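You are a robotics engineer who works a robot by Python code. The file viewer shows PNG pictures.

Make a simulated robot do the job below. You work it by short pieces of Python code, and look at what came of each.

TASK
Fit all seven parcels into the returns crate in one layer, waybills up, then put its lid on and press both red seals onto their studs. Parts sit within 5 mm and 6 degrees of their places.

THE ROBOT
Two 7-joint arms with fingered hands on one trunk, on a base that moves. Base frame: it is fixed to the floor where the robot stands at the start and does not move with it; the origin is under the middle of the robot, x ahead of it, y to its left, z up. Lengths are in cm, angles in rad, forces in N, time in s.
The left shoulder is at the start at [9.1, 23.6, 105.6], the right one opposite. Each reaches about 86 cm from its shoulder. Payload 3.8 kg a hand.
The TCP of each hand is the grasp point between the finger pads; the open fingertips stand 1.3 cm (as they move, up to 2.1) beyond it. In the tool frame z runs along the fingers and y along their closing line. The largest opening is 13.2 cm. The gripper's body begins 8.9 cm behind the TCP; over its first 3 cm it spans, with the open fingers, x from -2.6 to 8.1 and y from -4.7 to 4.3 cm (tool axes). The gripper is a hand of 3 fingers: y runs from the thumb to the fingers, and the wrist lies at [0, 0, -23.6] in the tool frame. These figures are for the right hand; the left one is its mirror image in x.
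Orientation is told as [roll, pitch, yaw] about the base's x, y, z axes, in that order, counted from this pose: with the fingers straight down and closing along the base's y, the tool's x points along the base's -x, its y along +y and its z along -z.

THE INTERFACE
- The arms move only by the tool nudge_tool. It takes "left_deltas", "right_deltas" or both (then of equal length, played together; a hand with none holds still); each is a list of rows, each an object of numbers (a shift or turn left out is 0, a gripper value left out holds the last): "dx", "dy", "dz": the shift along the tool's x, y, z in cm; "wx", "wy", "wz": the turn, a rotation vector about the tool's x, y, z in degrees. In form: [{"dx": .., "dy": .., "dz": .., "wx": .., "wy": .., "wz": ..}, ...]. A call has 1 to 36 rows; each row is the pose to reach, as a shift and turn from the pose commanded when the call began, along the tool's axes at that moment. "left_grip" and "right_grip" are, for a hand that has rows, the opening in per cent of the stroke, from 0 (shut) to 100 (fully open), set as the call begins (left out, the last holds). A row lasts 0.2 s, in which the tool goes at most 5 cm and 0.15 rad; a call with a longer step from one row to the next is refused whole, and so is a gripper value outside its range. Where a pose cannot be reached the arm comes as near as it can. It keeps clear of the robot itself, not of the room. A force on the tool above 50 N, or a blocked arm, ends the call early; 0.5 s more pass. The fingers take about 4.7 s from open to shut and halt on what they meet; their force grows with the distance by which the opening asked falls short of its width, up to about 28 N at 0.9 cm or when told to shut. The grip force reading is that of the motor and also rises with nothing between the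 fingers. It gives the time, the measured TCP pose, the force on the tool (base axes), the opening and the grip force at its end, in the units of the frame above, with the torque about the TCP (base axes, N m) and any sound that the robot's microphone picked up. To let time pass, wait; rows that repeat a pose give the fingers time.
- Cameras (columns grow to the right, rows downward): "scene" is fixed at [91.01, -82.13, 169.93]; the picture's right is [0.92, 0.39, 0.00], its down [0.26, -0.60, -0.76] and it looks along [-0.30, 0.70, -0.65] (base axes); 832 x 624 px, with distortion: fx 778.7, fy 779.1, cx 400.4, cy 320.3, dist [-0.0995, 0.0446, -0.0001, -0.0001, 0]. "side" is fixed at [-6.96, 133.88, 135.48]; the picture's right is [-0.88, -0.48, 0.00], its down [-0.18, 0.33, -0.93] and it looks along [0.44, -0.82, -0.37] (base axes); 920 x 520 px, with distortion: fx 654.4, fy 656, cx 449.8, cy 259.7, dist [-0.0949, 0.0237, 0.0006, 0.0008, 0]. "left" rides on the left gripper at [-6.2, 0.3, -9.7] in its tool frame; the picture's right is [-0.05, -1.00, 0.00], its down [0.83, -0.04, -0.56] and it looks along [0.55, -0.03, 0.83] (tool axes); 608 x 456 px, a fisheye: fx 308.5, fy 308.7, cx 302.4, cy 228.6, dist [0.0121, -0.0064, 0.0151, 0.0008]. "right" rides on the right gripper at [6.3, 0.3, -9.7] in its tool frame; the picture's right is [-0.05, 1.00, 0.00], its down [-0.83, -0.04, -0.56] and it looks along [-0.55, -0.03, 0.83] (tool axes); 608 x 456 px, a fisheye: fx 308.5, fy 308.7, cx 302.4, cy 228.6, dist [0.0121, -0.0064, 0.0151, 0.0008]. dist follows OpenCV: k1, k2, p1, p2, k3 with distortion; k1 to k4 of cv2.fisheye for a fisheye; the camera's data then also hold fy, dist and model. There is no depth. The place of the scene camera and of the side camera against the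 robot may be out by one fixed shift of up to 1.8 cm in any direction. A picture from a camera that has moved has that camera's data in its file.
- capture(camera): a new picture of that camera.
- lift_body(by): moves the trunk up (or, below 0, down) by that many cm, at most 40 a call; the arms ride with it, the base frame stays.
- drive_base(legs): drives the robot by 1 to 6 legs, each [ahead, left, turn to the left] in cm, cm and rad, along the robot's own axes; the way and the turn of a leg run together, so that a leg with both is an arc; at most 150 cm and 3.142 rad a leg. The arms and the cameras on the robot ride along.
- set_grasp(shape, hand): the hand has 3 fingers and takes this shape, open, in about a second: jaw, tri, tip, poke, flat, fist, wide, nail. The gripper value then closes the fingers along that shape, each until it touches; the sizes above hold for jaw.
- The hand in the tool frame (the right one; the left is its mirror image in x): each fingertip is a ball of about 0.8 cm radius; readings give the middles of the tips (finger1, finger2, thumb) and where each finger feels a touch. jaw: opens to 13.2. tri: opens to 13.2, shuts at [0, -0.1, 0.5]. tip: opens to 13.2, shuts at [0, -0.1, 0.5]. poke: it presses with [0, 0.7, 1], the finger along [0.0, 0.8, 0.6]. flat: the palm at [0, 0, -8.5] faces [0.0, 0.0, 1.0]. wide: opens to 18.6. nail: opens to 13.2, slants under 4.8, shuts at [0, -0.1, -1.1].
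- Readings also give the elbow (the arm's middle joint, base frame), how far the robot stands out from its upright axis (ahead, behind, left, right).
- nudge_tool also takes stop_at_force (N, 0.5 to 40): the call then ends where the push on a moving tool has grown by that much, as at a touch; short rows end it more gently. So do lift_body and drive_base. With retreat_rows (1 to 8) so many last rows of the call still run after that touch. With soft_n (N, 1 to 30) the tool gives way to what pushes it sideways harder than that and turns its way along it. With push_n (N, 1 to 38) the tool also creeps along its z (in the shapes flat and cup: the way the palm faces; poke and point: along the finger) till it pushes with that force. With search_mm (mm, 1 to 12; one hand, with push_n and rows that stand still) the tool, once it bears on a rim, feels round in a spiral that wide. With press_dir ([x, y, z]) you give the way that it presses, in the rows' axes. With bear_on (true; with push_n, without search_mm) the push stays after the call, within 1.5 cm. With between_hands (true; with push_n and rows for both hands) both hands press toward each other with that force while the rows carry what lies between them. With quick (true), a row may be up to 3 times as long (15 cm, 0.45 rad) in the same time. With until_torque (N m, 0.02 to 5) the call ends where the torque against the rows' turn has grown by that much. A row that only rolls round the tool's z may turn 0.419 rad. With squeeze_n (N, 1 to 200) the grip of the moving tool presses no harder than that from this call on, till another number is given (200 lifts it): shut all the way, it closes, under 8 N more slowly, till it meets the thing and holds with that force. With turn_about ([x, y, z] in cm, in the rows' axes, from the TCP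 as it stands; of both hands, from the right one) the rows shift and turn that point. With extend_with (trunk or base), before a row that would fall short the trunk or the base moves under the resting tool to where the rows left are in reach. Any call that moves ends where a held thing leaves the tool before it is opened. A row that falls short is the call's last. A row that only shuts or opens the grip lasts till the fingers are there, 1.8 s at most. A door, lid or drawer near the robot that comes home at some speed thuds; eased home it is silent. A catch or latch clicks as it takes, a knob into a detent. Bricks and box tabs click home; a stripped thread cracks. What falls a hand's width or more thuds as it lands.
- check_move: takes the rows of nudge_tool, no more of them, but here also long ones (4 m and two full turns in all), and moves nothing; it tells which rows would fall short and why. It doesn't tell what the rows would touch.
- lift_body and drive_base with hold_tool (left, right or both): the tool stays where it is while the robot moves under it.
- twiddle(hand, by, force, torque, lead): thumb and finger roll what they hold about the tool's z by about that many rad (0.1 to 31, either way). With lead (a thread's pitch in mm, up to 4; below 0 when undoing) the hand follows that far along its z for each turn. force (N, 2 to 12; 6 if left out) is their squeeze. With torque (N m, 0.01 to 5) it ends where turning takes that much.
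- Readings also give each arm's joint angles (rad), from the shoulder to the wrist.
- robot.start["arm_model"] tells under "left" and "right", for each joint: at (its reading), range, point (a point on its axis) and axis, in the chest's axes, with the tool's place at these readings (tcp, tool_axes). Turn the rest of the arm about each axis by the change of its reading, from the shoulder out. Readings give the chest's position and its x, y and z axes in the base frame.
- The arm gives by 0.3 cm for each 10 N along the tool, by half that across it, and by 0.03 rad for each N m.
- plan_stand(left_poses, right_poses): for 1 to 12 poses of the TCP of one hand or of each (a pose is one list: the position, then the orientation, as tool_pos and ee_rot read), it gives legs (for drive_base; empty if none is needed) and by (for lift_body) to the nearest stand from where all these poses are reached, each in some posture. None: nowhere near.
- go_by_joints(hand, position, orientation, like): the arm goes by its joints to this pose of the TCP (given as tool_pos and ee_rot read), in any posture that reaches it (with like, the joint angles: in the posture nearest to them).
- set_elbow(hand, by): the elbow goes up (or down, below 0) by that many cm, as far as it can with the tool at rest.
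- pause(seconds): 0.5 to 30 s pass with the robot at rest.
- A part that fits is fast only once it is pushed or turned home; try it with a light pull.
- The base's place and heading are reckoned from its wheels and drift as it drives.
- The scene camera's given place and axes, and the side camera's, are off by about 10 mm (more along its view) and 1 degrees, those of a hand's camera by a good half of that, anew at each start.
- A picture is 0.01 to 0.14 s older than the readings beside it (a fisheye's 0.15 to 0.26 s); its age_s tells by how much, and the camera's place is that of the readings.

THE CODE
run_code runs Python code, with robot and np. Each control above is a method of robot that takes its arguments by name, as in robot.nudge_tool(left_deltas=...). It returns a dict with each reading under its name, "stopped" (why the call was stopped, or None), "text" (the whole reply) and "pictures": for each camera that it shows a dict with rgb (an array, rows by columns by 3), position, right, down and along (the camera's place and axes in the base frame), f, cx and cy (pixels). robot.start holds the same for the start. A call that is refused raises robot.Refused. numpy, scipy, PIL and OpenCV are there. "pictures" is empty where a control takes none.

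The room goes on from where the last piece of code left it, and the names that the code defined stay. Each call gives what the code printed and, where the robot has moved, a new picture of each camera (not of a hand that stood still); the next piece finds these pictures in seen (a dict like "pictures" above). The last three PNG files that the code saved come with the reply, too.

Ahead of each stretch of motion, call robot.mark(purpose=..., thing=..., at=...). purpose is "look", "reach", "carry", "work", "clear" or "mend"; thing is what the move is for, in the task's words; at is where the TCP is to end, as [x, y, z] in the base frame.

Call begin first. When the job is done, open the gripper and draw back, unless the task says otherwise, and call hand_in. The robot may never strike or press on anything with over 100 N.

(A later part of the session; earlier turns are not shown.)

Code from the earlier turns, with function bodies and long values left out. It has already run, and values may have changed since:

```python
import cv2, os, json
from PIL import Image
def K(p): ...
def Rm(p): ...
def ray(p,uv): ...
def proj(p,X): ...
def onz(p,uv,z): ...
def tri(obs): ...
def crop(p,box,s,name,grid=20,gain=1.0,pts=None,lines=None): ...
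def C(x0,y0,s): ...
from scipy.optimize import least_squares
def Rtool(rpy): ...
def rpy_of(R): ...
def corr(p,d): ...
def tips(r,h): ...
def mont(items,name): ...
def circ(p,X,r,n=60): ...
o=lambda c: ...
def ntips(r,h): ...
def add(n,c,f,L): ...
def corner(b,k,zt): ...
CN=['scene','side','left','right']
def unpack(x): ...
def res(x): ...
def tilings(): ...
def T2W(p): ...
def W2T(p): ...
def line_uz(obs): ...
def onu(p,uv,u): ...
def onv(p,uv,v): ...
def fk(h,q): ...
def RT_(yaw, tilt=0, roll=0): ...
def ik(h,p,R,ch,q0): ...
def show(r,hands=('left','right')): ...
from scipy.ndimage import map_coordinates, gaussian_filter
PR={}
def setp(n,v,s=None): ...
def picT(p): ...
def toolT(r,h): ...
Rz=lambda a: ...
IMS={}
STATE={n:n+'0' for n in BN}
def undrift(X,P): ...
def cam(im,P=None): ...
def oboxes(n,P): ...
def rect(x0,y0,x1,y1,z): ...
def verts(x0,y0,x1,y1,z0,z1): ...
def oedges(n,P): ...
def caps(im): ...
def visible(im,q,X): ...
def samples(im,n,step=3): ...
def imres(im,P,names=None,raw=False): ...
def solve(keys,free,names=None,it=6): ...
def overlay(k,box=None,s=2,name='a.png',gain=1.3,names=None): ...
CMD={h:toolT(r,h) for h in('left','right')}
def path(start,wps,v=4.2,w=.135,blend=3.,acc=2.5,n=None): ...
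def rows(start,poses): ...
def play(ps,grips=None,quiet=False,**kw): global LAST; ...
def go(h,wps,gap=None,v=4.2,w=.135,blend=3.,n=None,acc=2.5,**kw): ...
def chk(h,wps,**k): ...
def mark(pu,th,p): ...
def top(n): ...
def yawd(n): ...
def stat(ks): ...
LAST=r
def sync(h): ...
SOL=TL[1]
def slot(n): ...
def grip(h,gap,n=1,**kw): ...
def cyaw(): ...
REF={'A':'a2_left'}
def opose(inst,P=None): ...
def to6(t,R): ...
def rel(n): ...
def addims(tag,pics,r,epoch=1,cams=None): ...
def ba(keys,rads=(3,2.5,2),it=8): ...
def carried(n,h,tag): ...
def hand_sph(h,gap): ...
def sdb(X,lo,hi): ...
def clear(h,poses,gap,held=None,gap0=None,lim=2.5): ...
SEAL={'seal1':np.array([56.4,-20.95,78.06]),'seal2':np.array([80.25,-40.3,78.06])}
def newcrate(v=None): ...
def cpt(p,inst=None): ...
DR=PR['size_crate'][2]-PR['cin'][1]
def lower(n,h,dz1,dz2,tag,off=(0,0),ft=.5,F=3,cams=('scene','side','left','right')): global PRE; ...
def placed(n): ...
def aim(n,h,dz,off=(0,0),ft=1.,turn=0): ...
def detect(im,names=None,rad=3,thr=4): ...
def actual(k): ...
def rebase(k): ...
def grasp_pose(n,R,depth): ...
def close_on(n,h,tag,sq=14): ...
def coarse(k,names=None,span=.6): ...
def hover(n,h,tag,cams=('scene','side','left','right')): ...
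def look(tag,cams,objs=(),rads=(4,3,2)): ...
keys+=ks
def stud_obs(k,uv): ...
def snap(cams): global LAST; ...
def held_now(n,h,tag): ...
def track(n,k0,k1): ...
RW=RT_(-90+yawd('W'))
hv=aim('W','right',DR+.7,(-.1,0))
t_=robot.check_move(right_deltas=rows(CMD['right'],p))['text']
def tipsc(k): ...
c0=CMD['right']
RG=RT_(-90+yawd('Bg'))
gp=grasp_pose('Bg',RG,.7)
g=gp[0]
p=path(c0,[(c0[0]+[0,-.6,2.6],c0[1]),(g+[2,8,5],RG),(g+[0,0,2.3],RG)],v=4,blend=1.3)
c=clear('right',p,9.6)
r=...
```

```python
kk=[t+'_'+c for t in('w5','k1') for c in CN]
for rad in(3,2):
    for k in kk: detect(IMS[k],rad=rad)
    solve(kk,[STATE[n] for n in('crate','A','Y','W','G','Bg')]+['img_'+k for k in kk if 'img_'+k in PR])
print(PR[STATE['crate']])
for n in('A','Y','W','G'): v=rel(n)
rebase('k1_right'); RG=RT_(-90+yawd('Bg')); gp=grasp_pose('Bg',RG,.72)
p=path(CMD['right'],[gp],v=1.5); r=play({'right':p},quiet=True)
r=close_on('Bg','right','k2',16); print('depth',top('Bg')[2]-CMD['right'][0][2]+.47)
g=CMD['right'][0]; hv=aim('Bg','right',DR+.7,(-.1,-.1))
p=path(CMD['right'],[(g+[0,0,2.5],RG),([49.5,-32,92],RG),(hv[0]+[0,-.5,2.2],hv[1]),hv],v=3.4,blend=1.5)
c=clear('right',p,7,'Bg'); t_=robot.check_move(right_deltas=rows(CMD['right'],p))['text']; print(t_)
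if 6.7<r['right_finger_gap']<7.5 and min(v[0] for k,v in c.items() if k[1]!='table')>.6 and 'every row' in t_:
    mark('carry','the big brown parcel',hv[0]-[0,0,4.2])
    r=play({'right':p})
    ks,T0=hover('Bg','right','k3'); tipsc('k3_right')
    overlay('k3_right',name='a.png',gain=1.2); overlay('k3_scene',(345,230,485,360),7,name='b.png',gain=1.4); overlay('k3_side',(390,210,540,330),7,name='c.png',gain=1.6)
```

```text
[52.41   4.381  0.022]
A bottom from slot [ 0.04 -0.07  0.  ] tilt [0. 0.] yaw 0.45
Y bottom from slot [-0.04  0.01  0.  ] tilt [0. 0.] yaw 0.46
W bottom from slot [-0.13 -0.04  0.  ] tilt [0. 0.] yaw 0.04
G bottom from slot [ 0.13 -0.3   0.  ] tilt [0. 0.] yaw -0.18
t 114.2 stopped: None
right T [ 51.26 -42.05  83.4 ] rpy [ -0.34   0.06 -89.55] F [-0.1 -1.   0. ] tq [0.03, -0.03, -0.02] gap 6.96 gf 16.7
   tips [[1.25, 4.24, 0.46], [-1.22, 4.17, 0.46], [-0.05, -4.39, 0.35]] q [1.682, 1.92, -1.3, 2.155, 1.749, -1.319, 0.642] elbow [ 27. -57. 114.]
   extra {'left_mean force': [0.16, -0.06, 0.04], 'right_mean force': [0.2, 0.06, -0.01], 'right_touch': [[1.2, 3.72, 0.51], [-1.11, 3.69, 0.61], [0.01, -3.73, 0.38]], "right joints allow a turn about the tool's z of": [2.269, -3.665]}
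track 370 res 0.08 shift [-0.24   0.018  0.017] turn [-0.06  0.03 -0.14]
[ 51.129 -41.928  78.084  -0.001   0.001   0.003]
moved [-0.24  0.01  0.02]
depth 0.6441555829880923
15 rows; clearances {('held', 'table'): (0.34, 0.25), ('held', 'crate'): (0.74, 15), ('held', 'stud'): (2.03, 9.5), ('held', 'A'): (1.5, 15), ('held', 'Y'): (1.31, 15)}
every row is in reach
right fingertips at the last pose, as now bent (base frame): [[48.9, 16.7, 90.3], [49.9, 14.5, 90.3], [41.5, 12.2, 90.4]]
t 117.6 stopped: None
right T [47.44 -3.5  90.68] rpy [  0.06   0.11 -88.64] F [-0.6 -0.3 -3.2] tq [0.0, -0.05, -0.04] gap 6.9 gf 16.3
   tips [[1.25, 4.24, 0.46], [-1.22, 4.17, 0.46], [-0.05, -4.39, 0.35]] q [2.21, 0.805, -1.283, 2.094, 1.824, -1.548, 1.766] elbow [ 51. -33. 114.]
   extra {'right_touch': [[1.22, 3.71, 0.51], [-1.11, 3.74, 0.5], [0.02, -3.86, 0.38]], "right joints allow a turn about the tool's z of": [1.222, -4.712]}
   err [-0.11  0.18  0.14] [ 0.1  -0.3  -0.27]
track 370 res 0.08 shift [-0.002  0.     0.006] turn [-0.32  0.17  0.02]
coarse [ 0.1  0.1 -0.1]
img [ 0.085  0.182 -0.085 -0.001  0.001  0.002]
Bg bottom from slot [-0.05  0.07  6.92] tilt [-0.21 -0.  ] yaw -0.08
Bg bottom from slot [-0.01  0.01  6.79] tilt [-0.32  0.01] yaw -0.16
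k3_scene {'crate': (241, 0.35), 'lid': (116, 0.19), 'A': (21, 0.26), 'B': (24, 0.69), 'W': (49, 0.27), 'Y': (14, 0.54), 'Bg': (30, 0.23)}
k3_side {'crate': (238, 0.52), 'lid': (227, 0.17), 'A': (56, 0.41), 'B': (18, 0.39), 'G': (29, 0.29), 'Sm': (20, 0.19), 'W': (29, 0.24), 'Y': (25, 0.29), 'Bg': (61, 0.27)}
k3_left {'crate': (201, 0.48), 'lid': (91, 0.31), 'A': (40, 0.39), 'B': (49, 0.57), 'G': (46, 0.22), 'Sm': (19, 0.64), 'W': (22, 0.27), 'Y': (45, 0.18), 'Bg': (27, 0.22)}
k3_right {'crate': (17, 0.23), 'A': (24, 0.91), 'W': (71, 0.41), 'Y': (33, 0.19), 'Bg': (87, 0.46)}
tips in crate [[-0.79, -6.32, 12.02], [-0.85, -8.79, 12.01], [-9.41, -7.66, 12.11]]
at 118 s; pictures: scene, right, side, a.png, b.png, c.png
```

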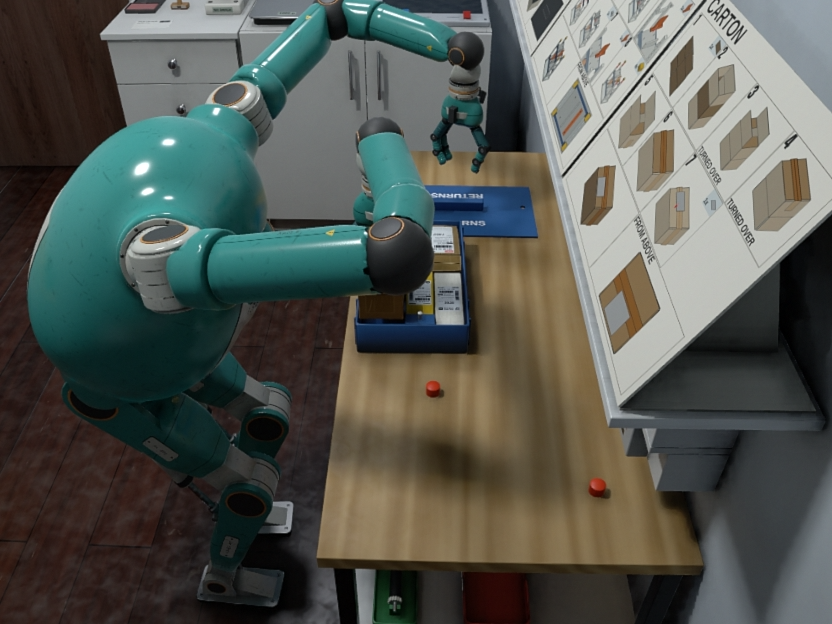

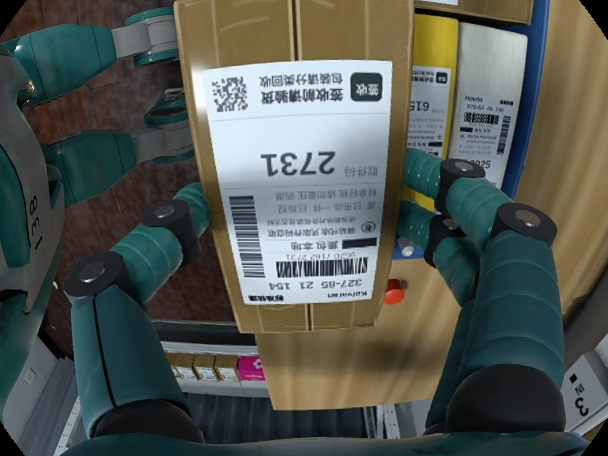

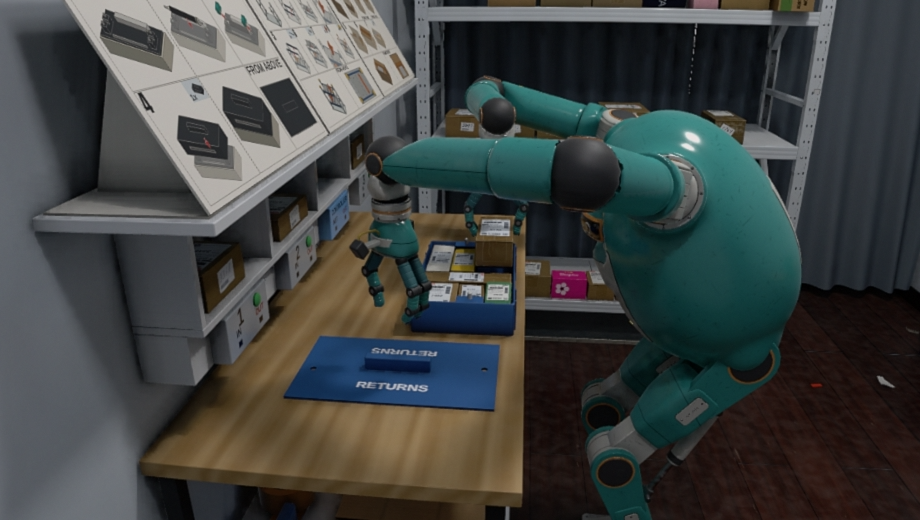

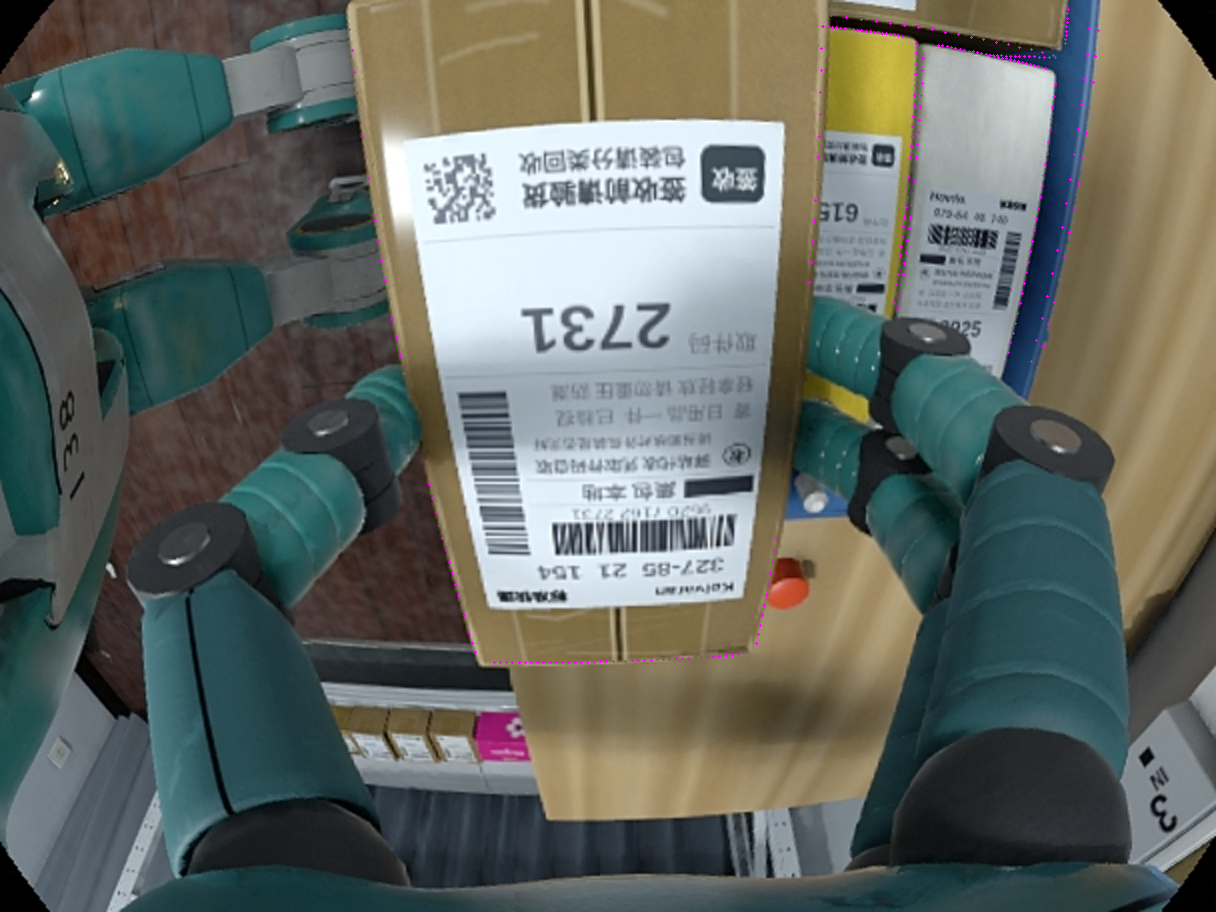

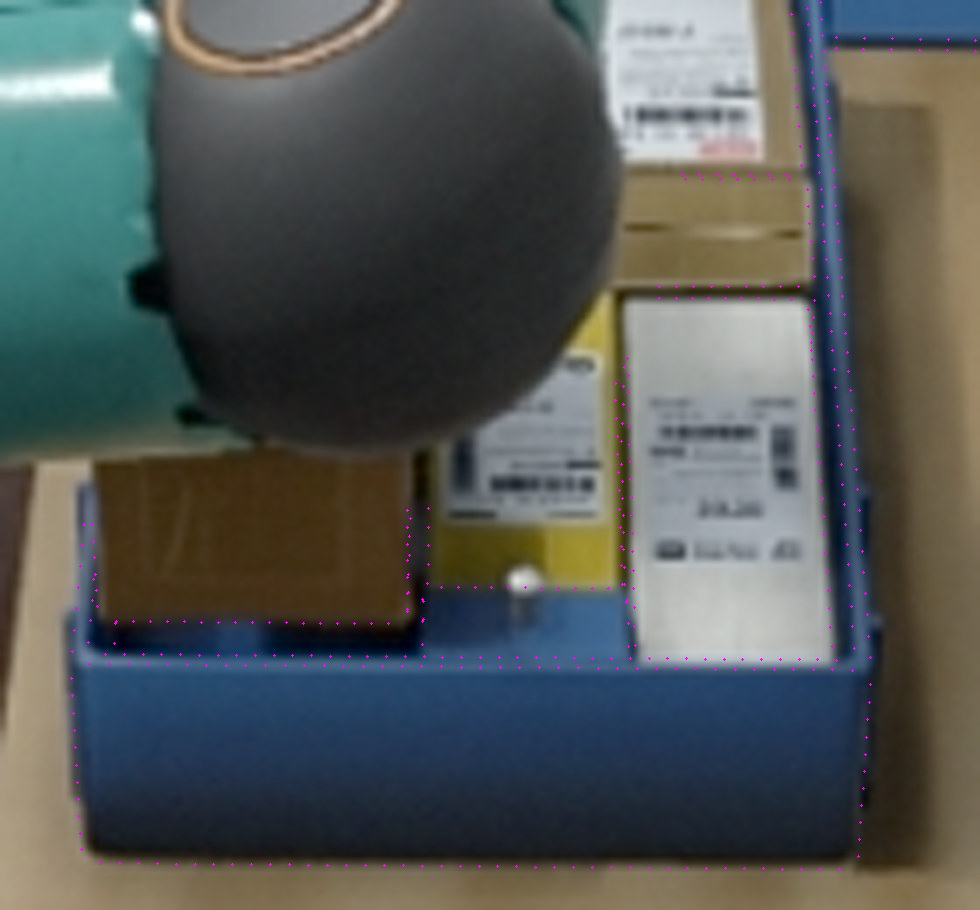

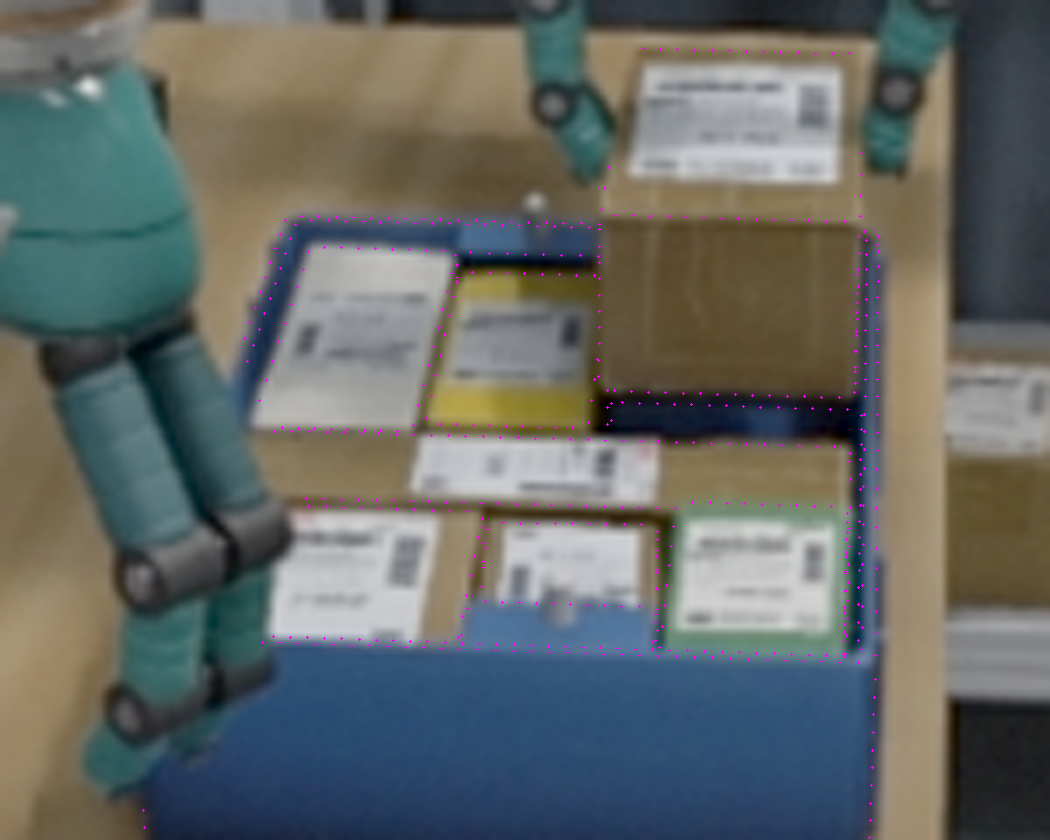

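```python
ks=lower('Bg','right',6.45,2.32,'k4',off=(0,-.02),ft=.7)
print(LAST['right_mean force']); tipsc('k4_right'); v=rel('Bg')
overlay('k4_right',name='a.png',gain=1.2)
if v[2]<2.7 and np.abs(v[:2]).max()<.2:
    mark('clear','the big brown parcel',CMD['right'][0]+[0,0,2.5])
    r=grip('right',8.4,quiet=True); placed('Bg'); newcrate()
    ks=look('k5',['scene','side','left','right'],['crate','W','Y','A','Bg','G','B','Sm'])
    for n in SOL: v=rel(n)
    overlay('k5_right',name='b.png',gain=1.2); print(LAST['right_mean force'],LAST.get('right_touch')); overlay('k5_left',(200,230,480,456),4,name='c.png',gain=1.6)
```

```text
8 rows; clearances {('held', 'crate'): (0.29, 8), ('held', 'Y'): (0.32, 3.25), ('held', 'A'): (0.27, 3.5), ('fing', 'crate'): (0.19, 8), ('fing', 'Y'): (0.68, 8)}
t 120.5 stopped: None
right T [47.47 -3.78 86.13] rpy [ -0.06   0.57 -88.64] F [ 0.  -0.2 -2.5] tq [-0.02, -0.01, -0.01] gap 6.9 gf 16.0
   tips [[1.25, 4.24, 0.46], [-1.22, 4.17, 0.46], [-0.05, -4.39, 0.35]] q [2.128, 0.798, -1.337, 2.129, 1.714, -1.492, 1.782] elbow [ 52. -34. 112.]
   extra {'right_touch': [[1.18, 3.73, 0.5], [-1.07, 3.69, 0.5], [-0.05, -3.77, 0.37]], "right joints allow a turn about the tool's z of": [1.222, -4.712]}
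   err [-0.09 -0.06  0.06] [ 0.33 -0.18 -0.43]
Bg bottom from slot [ 0.   -0.23  2.21] tilt [0.03 0.12] yaw -0.21
track 370 res 0.08 shift [-0.     0.001  0.   ] turn [-0.01  0.   -0.  ]
coarse [ 0.2 -0.  -0.1]
img [ 0.147  0.022 -0.075 -0.001 -0.001  0.   ]
Bg bottom from slot [ 0.01 -0.12  2.48] tilt [ 0.12 -0.05] yaw -0.15
Bg bottom from slot [ 0.02 -0.24  2.35] tilt [0.09 0.03] yaw -0.38
k4_scene {'crate': (220, 0.34), 'lid': (117, 0.19), 'A': (19, 0.27), 'B': (22, 0.69), 'W': (29, 0.27), 'Y': (2, 1.22), 'Bg': (4, 0.68)}
k4_side {'crate': (207, 0.53), 'lid': (227, 0.17), 'A': (56, 0.39), 'B': (18, 0.36), 'G': (29, 0.35), 'Sm': (20, 0.19), 'W': (29, 0.24), 'Y': (23, 0.26), 'Bg': (48, 0.29)}
k4_left {'crate': (190, 0.46), 'lid': (91, 0.29), 'A': (40, 0.3), 'B': (46, 0.64), 'G': (45, 0.21), 'Sm': (20, 0.72), 'W': (22, 0.3), 'Y': (40, 0.21), 'Bg': (13, 0.4)}
k4_right {'crate': (26, 0.23), 'A': (13, 1.32), 'W': (69, 0.55), 'Y': (26, 0.14), 'Bg': (94, 0.43)}
[-0.14, 0.34, -2.36]
tips in crate [[-0.7, -6.75, 7.51], [-0.76, -9.22, 7.49], [-9.33, -8.08, 7.59]]
Bg bottom from slot [ 0.02 -0.24  2.35] tilt [0.09 0.03] yaw -0.38
at 121 s; pictures: scene, right, side, a.png
```

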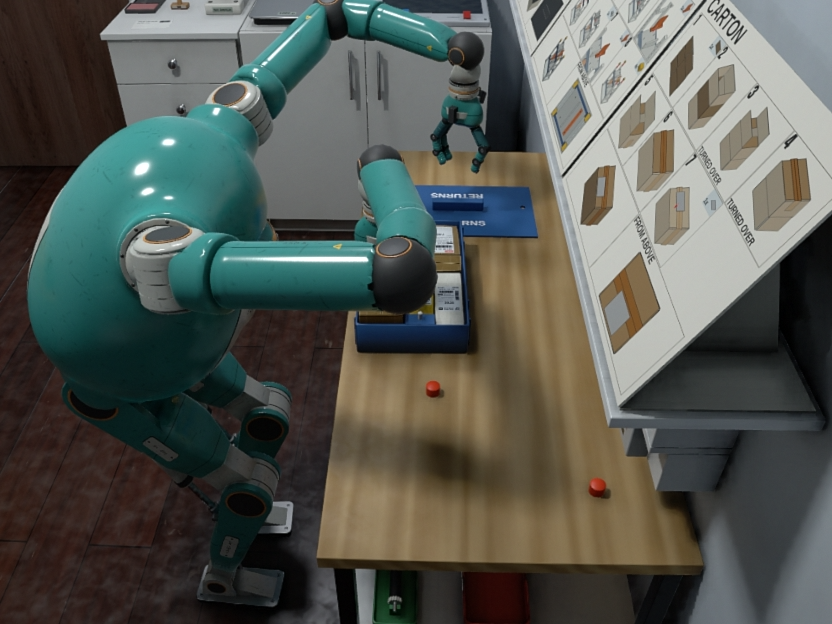

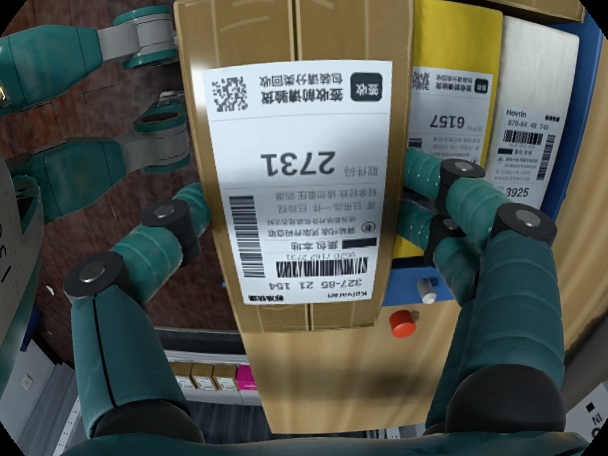

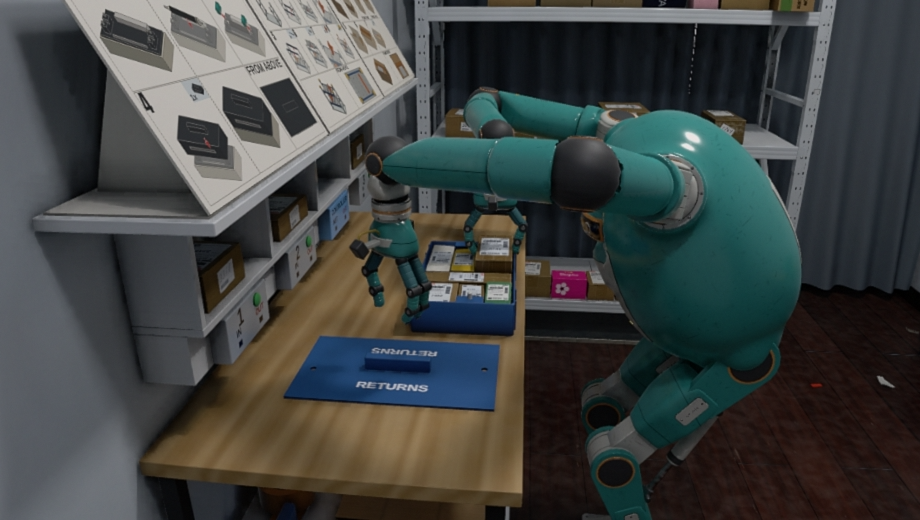

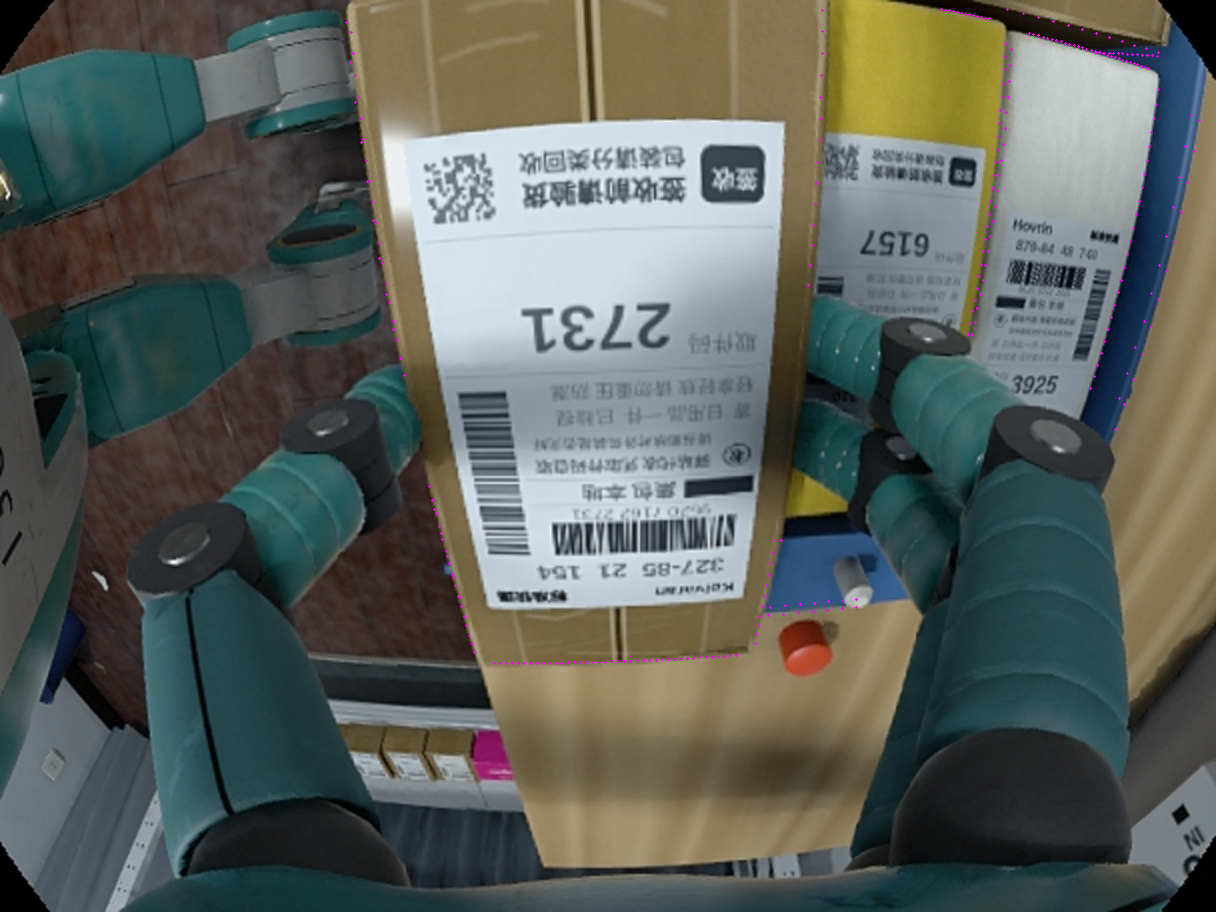

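```python
r=play({'right':[(CMD['right'][0]+[-.04,.15,-.03],CMD['right'][1])]},quiet=True)
mark('clear','the big brown parcel',CMD['right'][0]+[0,0,2.5])
r=grip('right',8.4,quiet=True); placed('Bg'); newcrate()
ks=look('k5',['scene','side','left','right'],['crate','W','Y','A','Bg','G','B','Sm'])
for n in SOL: v=rel(n)
overlay('k5_right',name='b.png',gain=1.2); print(LAST['right_mean force'],LAST.get('right_touch')); overlay('k5_left',(200,230,480,456),4,name='c.png',gain=1.6)
```

```text
k5_left [-0.018  0.032 -0.001  0.003 -0.004  0.004]
k5_right [ 0.188  0.148 -0.097  0.001 -0.002  0.004]
crate [52.413  4.38   0.022]
W [58.954 -3.361  0.023]
Y [53.786 -2.1   -1.538]
A [52.381  6.94   0.039]
Bg [47.351 -3.73   0.02 ]
G [45.82  14.305 -1.543]
B [57.331 14.521  0.039]
Sm [50.805 13.392  0.036]
k5_scene {'crate': (217, 0.31), 'lid': (117, 0.19), 'A': (19, 0.38), 'B': (17, 0.38), 'W': (28, 0.22), 'Y': (2, 1.31)}
k5_side {'crate': (238, 0.52), 'lid': (227, 0.17), 'A': (57, 0.35), 'B': (6, 0.12), 'G': (23, 0.21), 'Sm': (22, 0.75), 'W': (30, 0.24), 'Y': (30, 0.2), 'Bg': (53, 0.26)}
k5_left {'crate': (193, 0.44), 'lid': (89, 0.29), 'A': (43, 0.2), 'B': (30, 0.2), 'G': (46, 0.18), 'Sm': (15, 0.15), 'W': (22, 0.15), 'Y': (38, 0.25), 'Bg': (29, 0.38)}
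k5_right {'crate': (94, 0.17), 'A': (24, 0.99), 'W': (67, 0.21), 'Y': (83, 0.21), 'Bg': (99, 0.41)}
Bg bottom from slot [-0.04 -0.2   0.  ] tilt [0. 0.] yaw -0.11
W bottom from slot [-0.13 -0.08  0.  ] tilt [0. 0.] yaw 0.02
Y bottom from slot [-0.07 -0.01  0.  ] tilt [0. 0.] yaw 0.61
A bottom from slot [ 0.02 -0.04  0.  ] tilt [0. 0.] yaw 0.95
G bottom from slot [ 0.13 -0.33  0.  ] tilt [0. 0.] yaw 0.29
Sm bottom from slot [-0.11 -0.05  0.  ] tilt [0. 0.] yaw 0.8
B bottom from slot [-0.06 -0.37  0.  ] tilt [0. 0.] yaw 0.98
[0.0, -0.07, 0.23] None
at 123 s; pictures: scene, right, side, b.png, c.png
```

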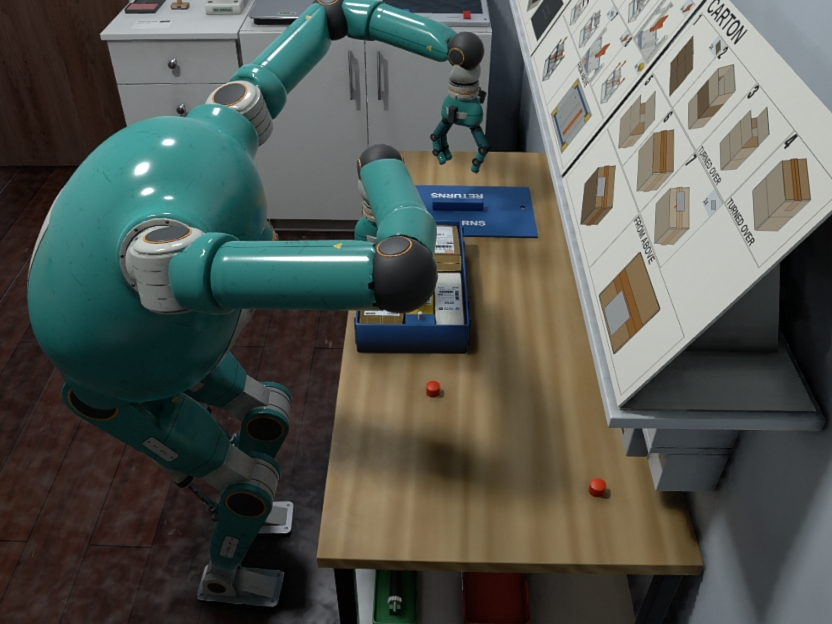

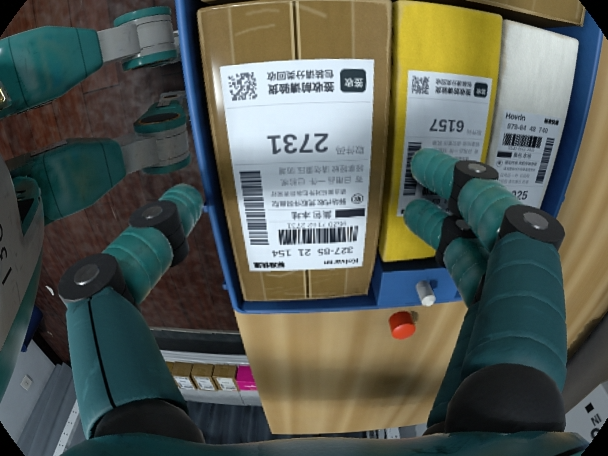

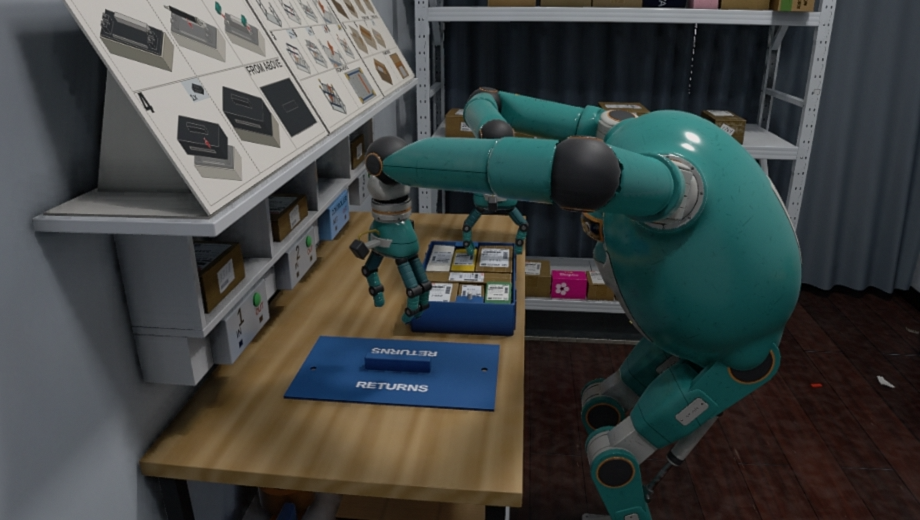

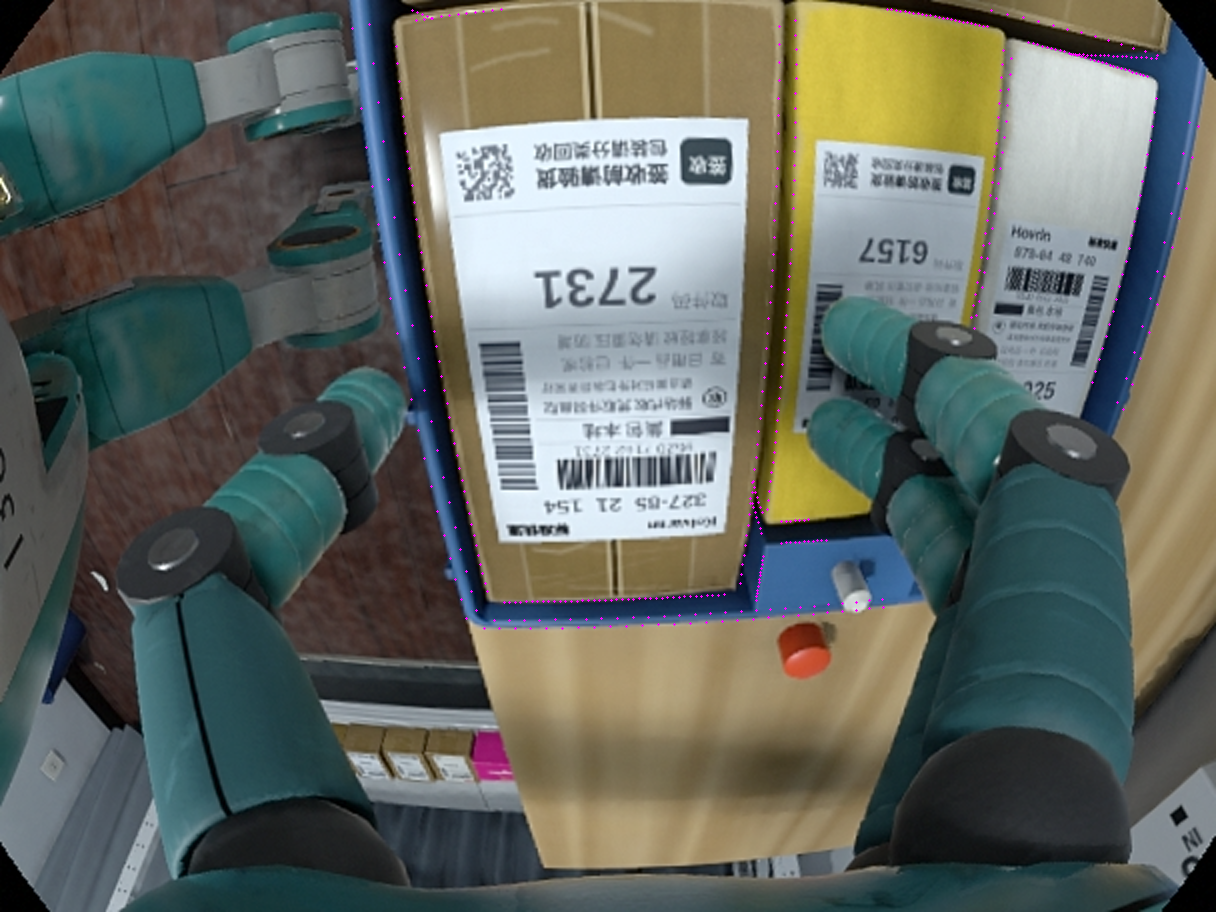

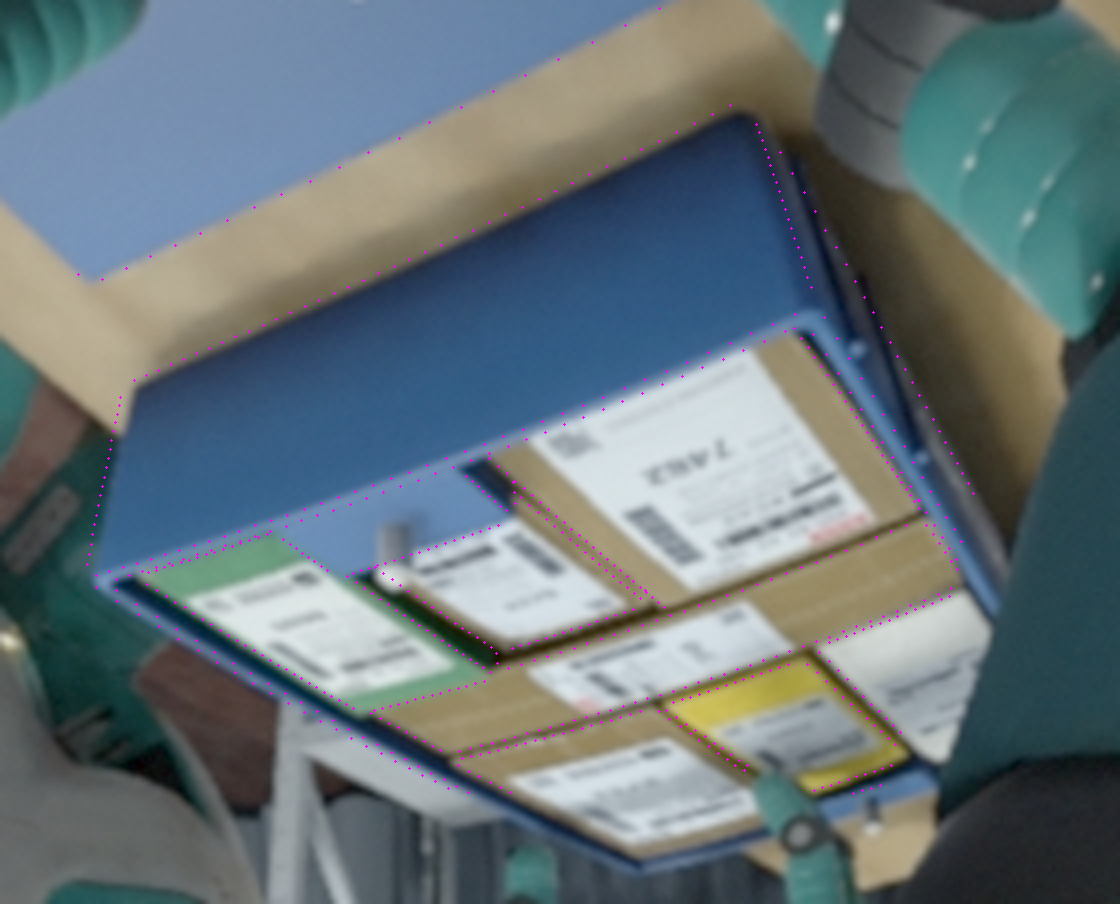

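```python
# crate and left-hand parcels have not moved since s7: share their instances
for k,im in IMS.items():
    if k.split('_')[0] in('s7','y1','y6','w1','w5','k1','k5'):
        for n in('crate','G','B','Sm'): im['st'][n]=IMS['s7_right']['st'][n]
for n in('crate','G','B','Sm'): STATE[n]=IMS['s7_right']['st'][n]
keys=[k for k in keys if k.split('_')[0] not in('a3','s3')]+['s3_right','s7_right','y1_right','y6_right','w1_right','w5_right','k1_right','k1_scene','k1_side','k5_right','k5_left','k5_side']
free=ba(keys,rads=(3,2),it=6)
for n in ['cam_left','cam_right','size_crate','cin','zt','size_lid','lid0','handle',STATE['crate']]: print(n,PR[n])
for n in SOL: v=rel(n)
def blob(k,X,kind,rad):
    im=IMS[k]; q=cam(im); uv=proj(q,X)[0]; px=np.ptp(circ(q,X,rad),axis=0).max()/2
    if not(px<uv[0]<q['rgb'].shape[1]-px and px<uv[1]<q['rgb'].shape[0]-px): return None
    return uv,px
tl,Rl=opose('lid0'); items=[]
for k,s in(('g7_left',1),('d_left',-1),('s7_right',-1),('s_left',1)):
    X=tl+Rl@[14.3*s,1.3*s,PR['size_lid'][2]]; q=cam(IMS[k]); u,v=proj(q,X)[0].astype(int); a=np.linspace(0,2*np.pi,40)
    items.append((q,(u-14,v-14,u+14,v+14),10,dict(grid=0,gain=1.4,lines=[proj(q,X+.55*np.c_[np.cos(a),np.sin(a),0*a])])))
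mont(items,'a.png')
def cyl(q,X,r,h):
    a=np.linspace(0,2*np.pi,60); c=r*np.c_[np.cos(a),np.sin(a),0*a]; return [proj(q,X+c),proj(q,X+c+[0,0,h])]
items=[]
for k,s in(('w5_right',-1),('k5_right',-1),('g6_left',1),('b3_left',1)):
    X=cpt([-1.3*s,14.3*s,PR['size_crate'][2]],IMS[k]['st']['crate']); q=cam(IMS[k]); u,v=proj(q,X+[0,0,.7])[0].astype(int)
    items.append((q,(u-24,v-24,u+24,v+24),7,dict(grid=0,gain=1.4,lines=cyl(q,X,.35,1.4))))
mont(items,'b.png')
def redcont(k,X):
    q=cam(IMS[k]); g=cv2.resize(q['rgb'],None,fx=4,fy=4,interpolation=cv2.INTER_CUBIC).astype(float); m=((g[...,1]/(g[...,0]+1))<.58).astype(np.uint8)
    cs,_=cv2.findContours(m,cv2.RETR_EXTERNAL,cv2.CHAIN_APPROX_NONE); uv=proj(q,X)[0]
    cs=[(c[:,0]+.5)/4-.5 for c in cs if len(c)>40]; return min(cs,key=lambda c:np.linalg.norm(c.mean(0)-uv))
DIRS=np.c_[np.cos(np.arange(24)*np.pi/12),np.sin(np.arange(24)*np.pi/12)]
def fitseal(X0,kk,rh=None):
    Qs=[cam(IMS[k]) for k in kk]; sup=[(redcont(k,X0+[0,0,.8])@DIRS.T).max(0) for k in kk]
    def f(x): return np.concatenate([(np.vstack(cyl(q,np.r_[x[:2],X0[2]],*(rh or x[2:])))@DIRS.T).max(0)-s for q,s in zip(Qs,sup)])
    s=least_squares(f,X0[:2] if rh else np.r_[X0[:2],1.1,1.6],loss='soft_l1'); return s.x,np.abs(s.fun).reshape(len(kk),-1).mean(1)
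zt=PR['zt'][0]
print(fitseal(np.r_[SEAL['seal1'][:2],zt],['w1_right','w5_right','k5_right','d_right','s_scene']))
print(fitseal(np.r_[SEAL['seal2'][:2],zt],['s_right','s7_right','d_right','k1_scene','b3_left']))
```

```text
cam_left [-0.124  0.526  0.185 -0.005  0.007 -0.003]
cam_right [-0.206  0.86  -0.079  0.005 -0.007 -0.001]
size_crate [19.101 32.118  6.51 ]
cin [ 0.335  0.44   2.481 13.102  1.313]
zt [78.073]
size_lid [33.034 19.991  0.409]
lid0 [61.337 34.317  0.005]
handle [10.71   1.705  2.297]
crate3 [52.394  4.368  0.019]
Bg bottom from slot [-0.03 -0.21  0.  ] tilt [0. 0.] yaw -0.04
W bottom from slot [-0.12 -0.08  0.  ] tilt [0. 0.] yaw 0.13
Y bottom from slot [-0.06 -0.02  0.  ] tilt [0. 0.] yaw 0.67
A bottom from slot [ 0.   -0.05  0.  ] tilt [0. 0.] yaw 1.01
G bottom from slot [ 0.05 -0.41  0.  ] tilt [0. 0.] yaw -0.05
Sm bottom from slot [ 0.04 -0.01  0.  ] tilt [0. 0.] yaw 2.2
B bottom from slot [-0.09 -0.01  0.  ] tilt [0. 0.] yaw 0.01
(array([ 56.413, -20.878,   1.146,   1.52 ]), array([0.456, 0.39 , 0.206, 0.204, 0.183]))
(array([ 80.303, -40.157,   1.134,   1.582]), array([0.111, 0.282, 0.131, 0.412, 0.324]))
at 123 s; pictures: a.png, b.png
```

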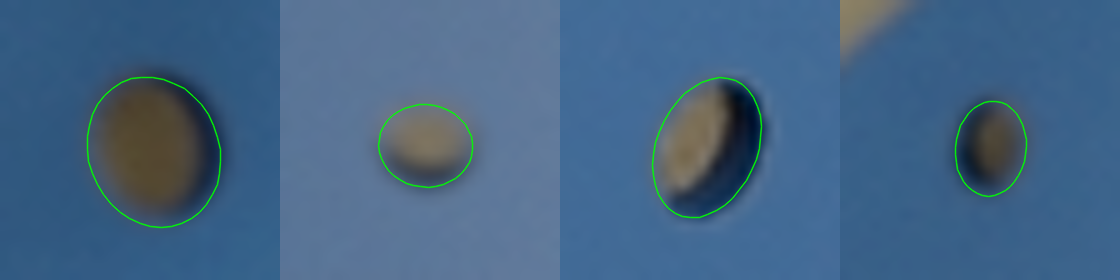

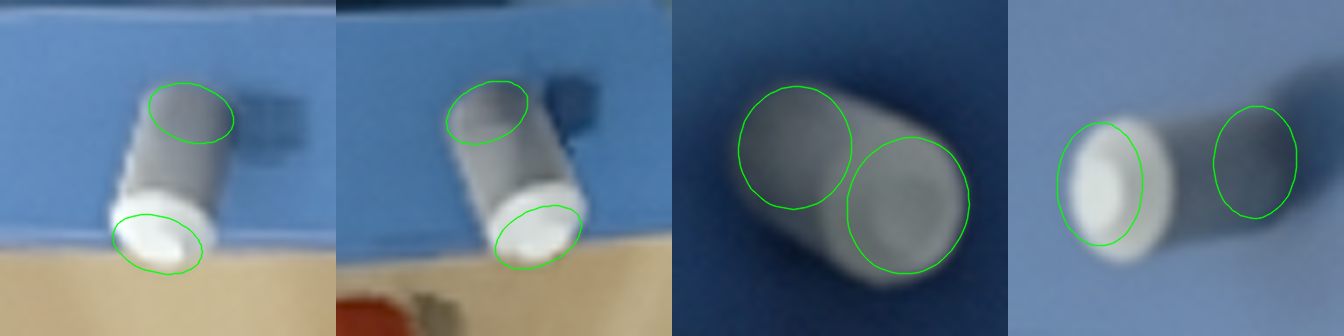

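```python
def ortho(k,z,u0,u1,v0,v1,s=40):
    q=cam(IMS[k]); t,R=opose(IMS[k]['st']['crate']); U,V=np.meshgrid(np.arange(u0,u1,1/s),np.arange(v1,v0,-1/s))
    m=proj(q,np.c_[U.ravel(),V.ravel(),np.full(U.size,z)]@R.T+t).astype(np.float32).reshape(*U.shape,2)
    return cv2.remap(q['rgb'],m[...,0],m[...,1],cv2.INTER_CUBIC)
zg=PR['cin'][1]+PR['size_G'][2]
def shift(a,b):
    a,b=[cv2.cvtColor(x,cv2.COLOR_RGB2GRAY).astype(np.float32) for x in(a,b)]; W_=np.eye(2,3,dtype=np.float32)
    for sg in(8,3): cc,W_=cv2.findTransformECC(gaussian_filter(a,sg),gaussian_filter(b,sg),W_,cv2.MOTION_TRANSLATION,(3,200,1e-7))
    return np.array([W_[0,2],-W_[1,2]])/40,round(cc,2)
for a,b in(('g6_left','s3_right'),('g6_left','s7_right'),('g6_left','g7_left'),('g7_left','k5_left')):
    print(a,b,shift(ortho(a,zg,-7.8,-4.3,6.3,14),ortho(b,zg,-7.8,-4.3,6.3,14)))
sv=IMS['s1_scene']['st']['crate']; IMS['s1_scene']['st']['crate']=STATE['crate']
print('scene G',shift(ortho('s1_scene',zg,-8.6,-4.3,8,14),ortho('k1_scene',zg,-8.6,-4.3,8,14)),'crate',shift(ortho('s1_scene',6.5,-9,9,-18,-15.9),ortho('k1_scene',6.5,-9,9,-18,-15.9)) if 0 else '')
IMS['s1_scene']['st']['crate']=sv
ims=[]
for k in('g6_left','s7_right','k5_left','k1_scene'):
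    a=np.ascontiguousarray((255*(ortho(k,zg,-10,-2.5,3.5,17)/255)**.7).astype(np.uint8))
    for dv,col in((0,(255,255,0)),(-.5,(255,0,0))):
        cv2.rectangle(a,(int((-8.89+10)*40),int((17-15.39-dv)*40)),(int((-4.11+10)*40),int((17-5.41-dv)*40)),col,1)
    ims.append(a)
Image.fromarray(np.hstack(ims)).save('a.png'); print(PR['crate2'],PR['crate3'])
```

```text
g6_left s3_right (array([0.146, 0.084], dtype=float32), 0.61)
g6_left s7_right (array([-0.083,  0.07 ], dtype=float32), 0.79)
g6_left g7_left (array([-0.132,  0.018], dtype=float32), 0.64)
g7_left k5_left (array([-0.107, -0.076], dtype=float32), 0.99)
scene G (array([-0.119,  0.007], dtype=float32), 0.96) crate 
[52.386  4.336  0.019] [52.394  4.368  0.019]
at 123 s; pictures: a.png
```

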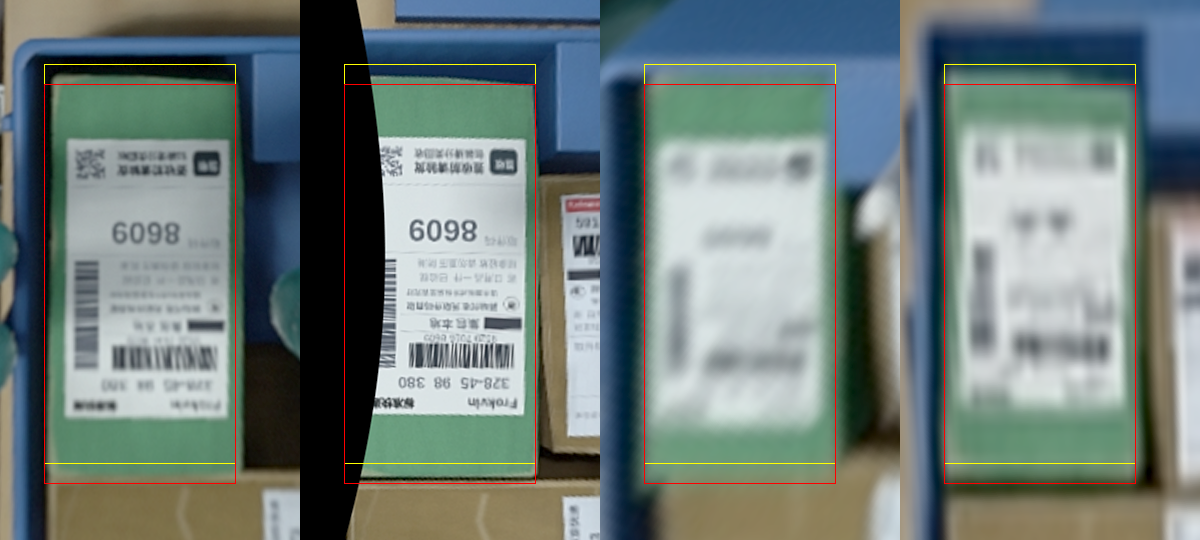

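```python
SEAL={'seal1':np.array([56.41,-20.88,zt]),'seal2':np.array([80.3,-40.16,zt])}
rebase('k5_right'); rebase('k5_left'); cr,cl=CMD['right'],CMD['left']
RL=RT_(yawd('lid')); gl=np.r_[PR['lid0'][:2],80.22]
wr=[(cr[0]+[0,-.3,2.6],cr[1]),([53,-16,88.6],RT_(-35)),(SEAL['seal1']+[0,0,6.2],RT_(0))]
pr=path(cr,wr,v=3,blend=1.2); pl=path(cl,[(gl+[0,0,4.2],RT_(8)),(gl+[0,0,2.6],RL)],v=3,blend=1.2,n=len(pr))
c1=clear('right',pr,4.6); c2=clear('left',pl,4.4)
if min(v[0] for v in list(c1.values())+list(c2.values()))>.3:
    mark('reach','the lid',gl)
    r=play({'right':pr,'left':pl},{'right':4.6,'left':4.4})
    STATE['lid']='lid1'; setp('lid1',PR['lid0'],[1,1,.1])
    ks=look('l1',['scene','side','right','left'],['lid']); print(PR['lid0']); overlay('l1_left',name='a.png'); overlay('l1_right',name='b.png')
```

```text
14 rows; clearances {('fing', 'crate'): (0.64, 0.25), ('fing', 'Y'): (1.13, 0.25), ('fing', 'Bg'): (1.45, 0.25), ('fing', 'stud'): (1.18, 5.75)}
14 rows; clearances {('fing', 'lid'): (1.85, 14)}
t 126.6 stopped: None
right T [ 56.29 -21.05  84.3 ] rpy [0.11 0.34 0.06] F [-0.9 -0.5  0.4] tq [0.0, 0.0, 0.0] gap 4.55 gf 0.1
   tips [[1.15, 3.15, 0.55], [-1.26, 3.12, 0.5], [-0.07, -3.17, 0.35]] q [1.859, 1.272, -1.225, 2.08, 1.662, -1.536, -0.325] elbow [ 44. -48. 109.]
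left T [61.33 34.32 82.8 ] rpy [0.11 0.17 0.11] F [-0.3  0.3 -0.5] tq [0.02, -0.01, 0.02] gap 4.48 gf 0.1
   tips [[-1.2, 2.9, 0.53], [1.2, 3.08, 0.54], [-0.05, -3.17, 0.43]] q [2.075, 1.593, -1.703, 1.778, -1.363, 1.312, -0.991] elbow [ 36.  48. 113.]
   extra {"left joints allow a turn about the tool's z of": [1.92, -4.014], "right joints allow a turn about the tool's z of": [3.316, -2.618]}
   err [-0.12 -0.17  0.03] [0.11 0.34 0.06]
   err [-0.01  0.   -0.02] [ 0.11  0.17 -0.19]
l1_right [-0.003 -0.027 -0.042 -0.001 -0.001  0.002]
l1_left [ 0.184 -0.032 -0.014  0.002 -0.002 -0.   ]
lid [61.341 34.307  0.007]
l1_scene {'crate': (125, 0.39), 'lid': (123, 0.17), 'A': (9, 0.44), 'G': (32, 0.64), 'Sm': (5, 0.03), 'W': (2, 0.08)}
l1_side {'crate': (276, 0.47), 'lid': (201, 0.18), 'A': (64, 0.38), 'B': (22, 0.51), 'G': (28, 0.21), 'Sm': (22, 0.12), 'W': (32, 0.17), 'Y': (32, 0.27), 'Bg': (52, 0.26)}
l1_right {'crate': (82, 0.41), 'W': (23, 0.32), 'Y': (18, 0.72), 'Bg': (8, 0.56)}
l1_left {'crate': (58, 0.68), 'lid': (79, 0.61), 'A': (22, 0.23), 'B': (20, 0.26), 'G': (24, 0.47), 'Sm': (3, 0.12), 'Bg': (14, 0.31)}
[61.337 34.317  0.005]
at 127 s; pictures: scene, right, left, side, a.png, b.png
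```

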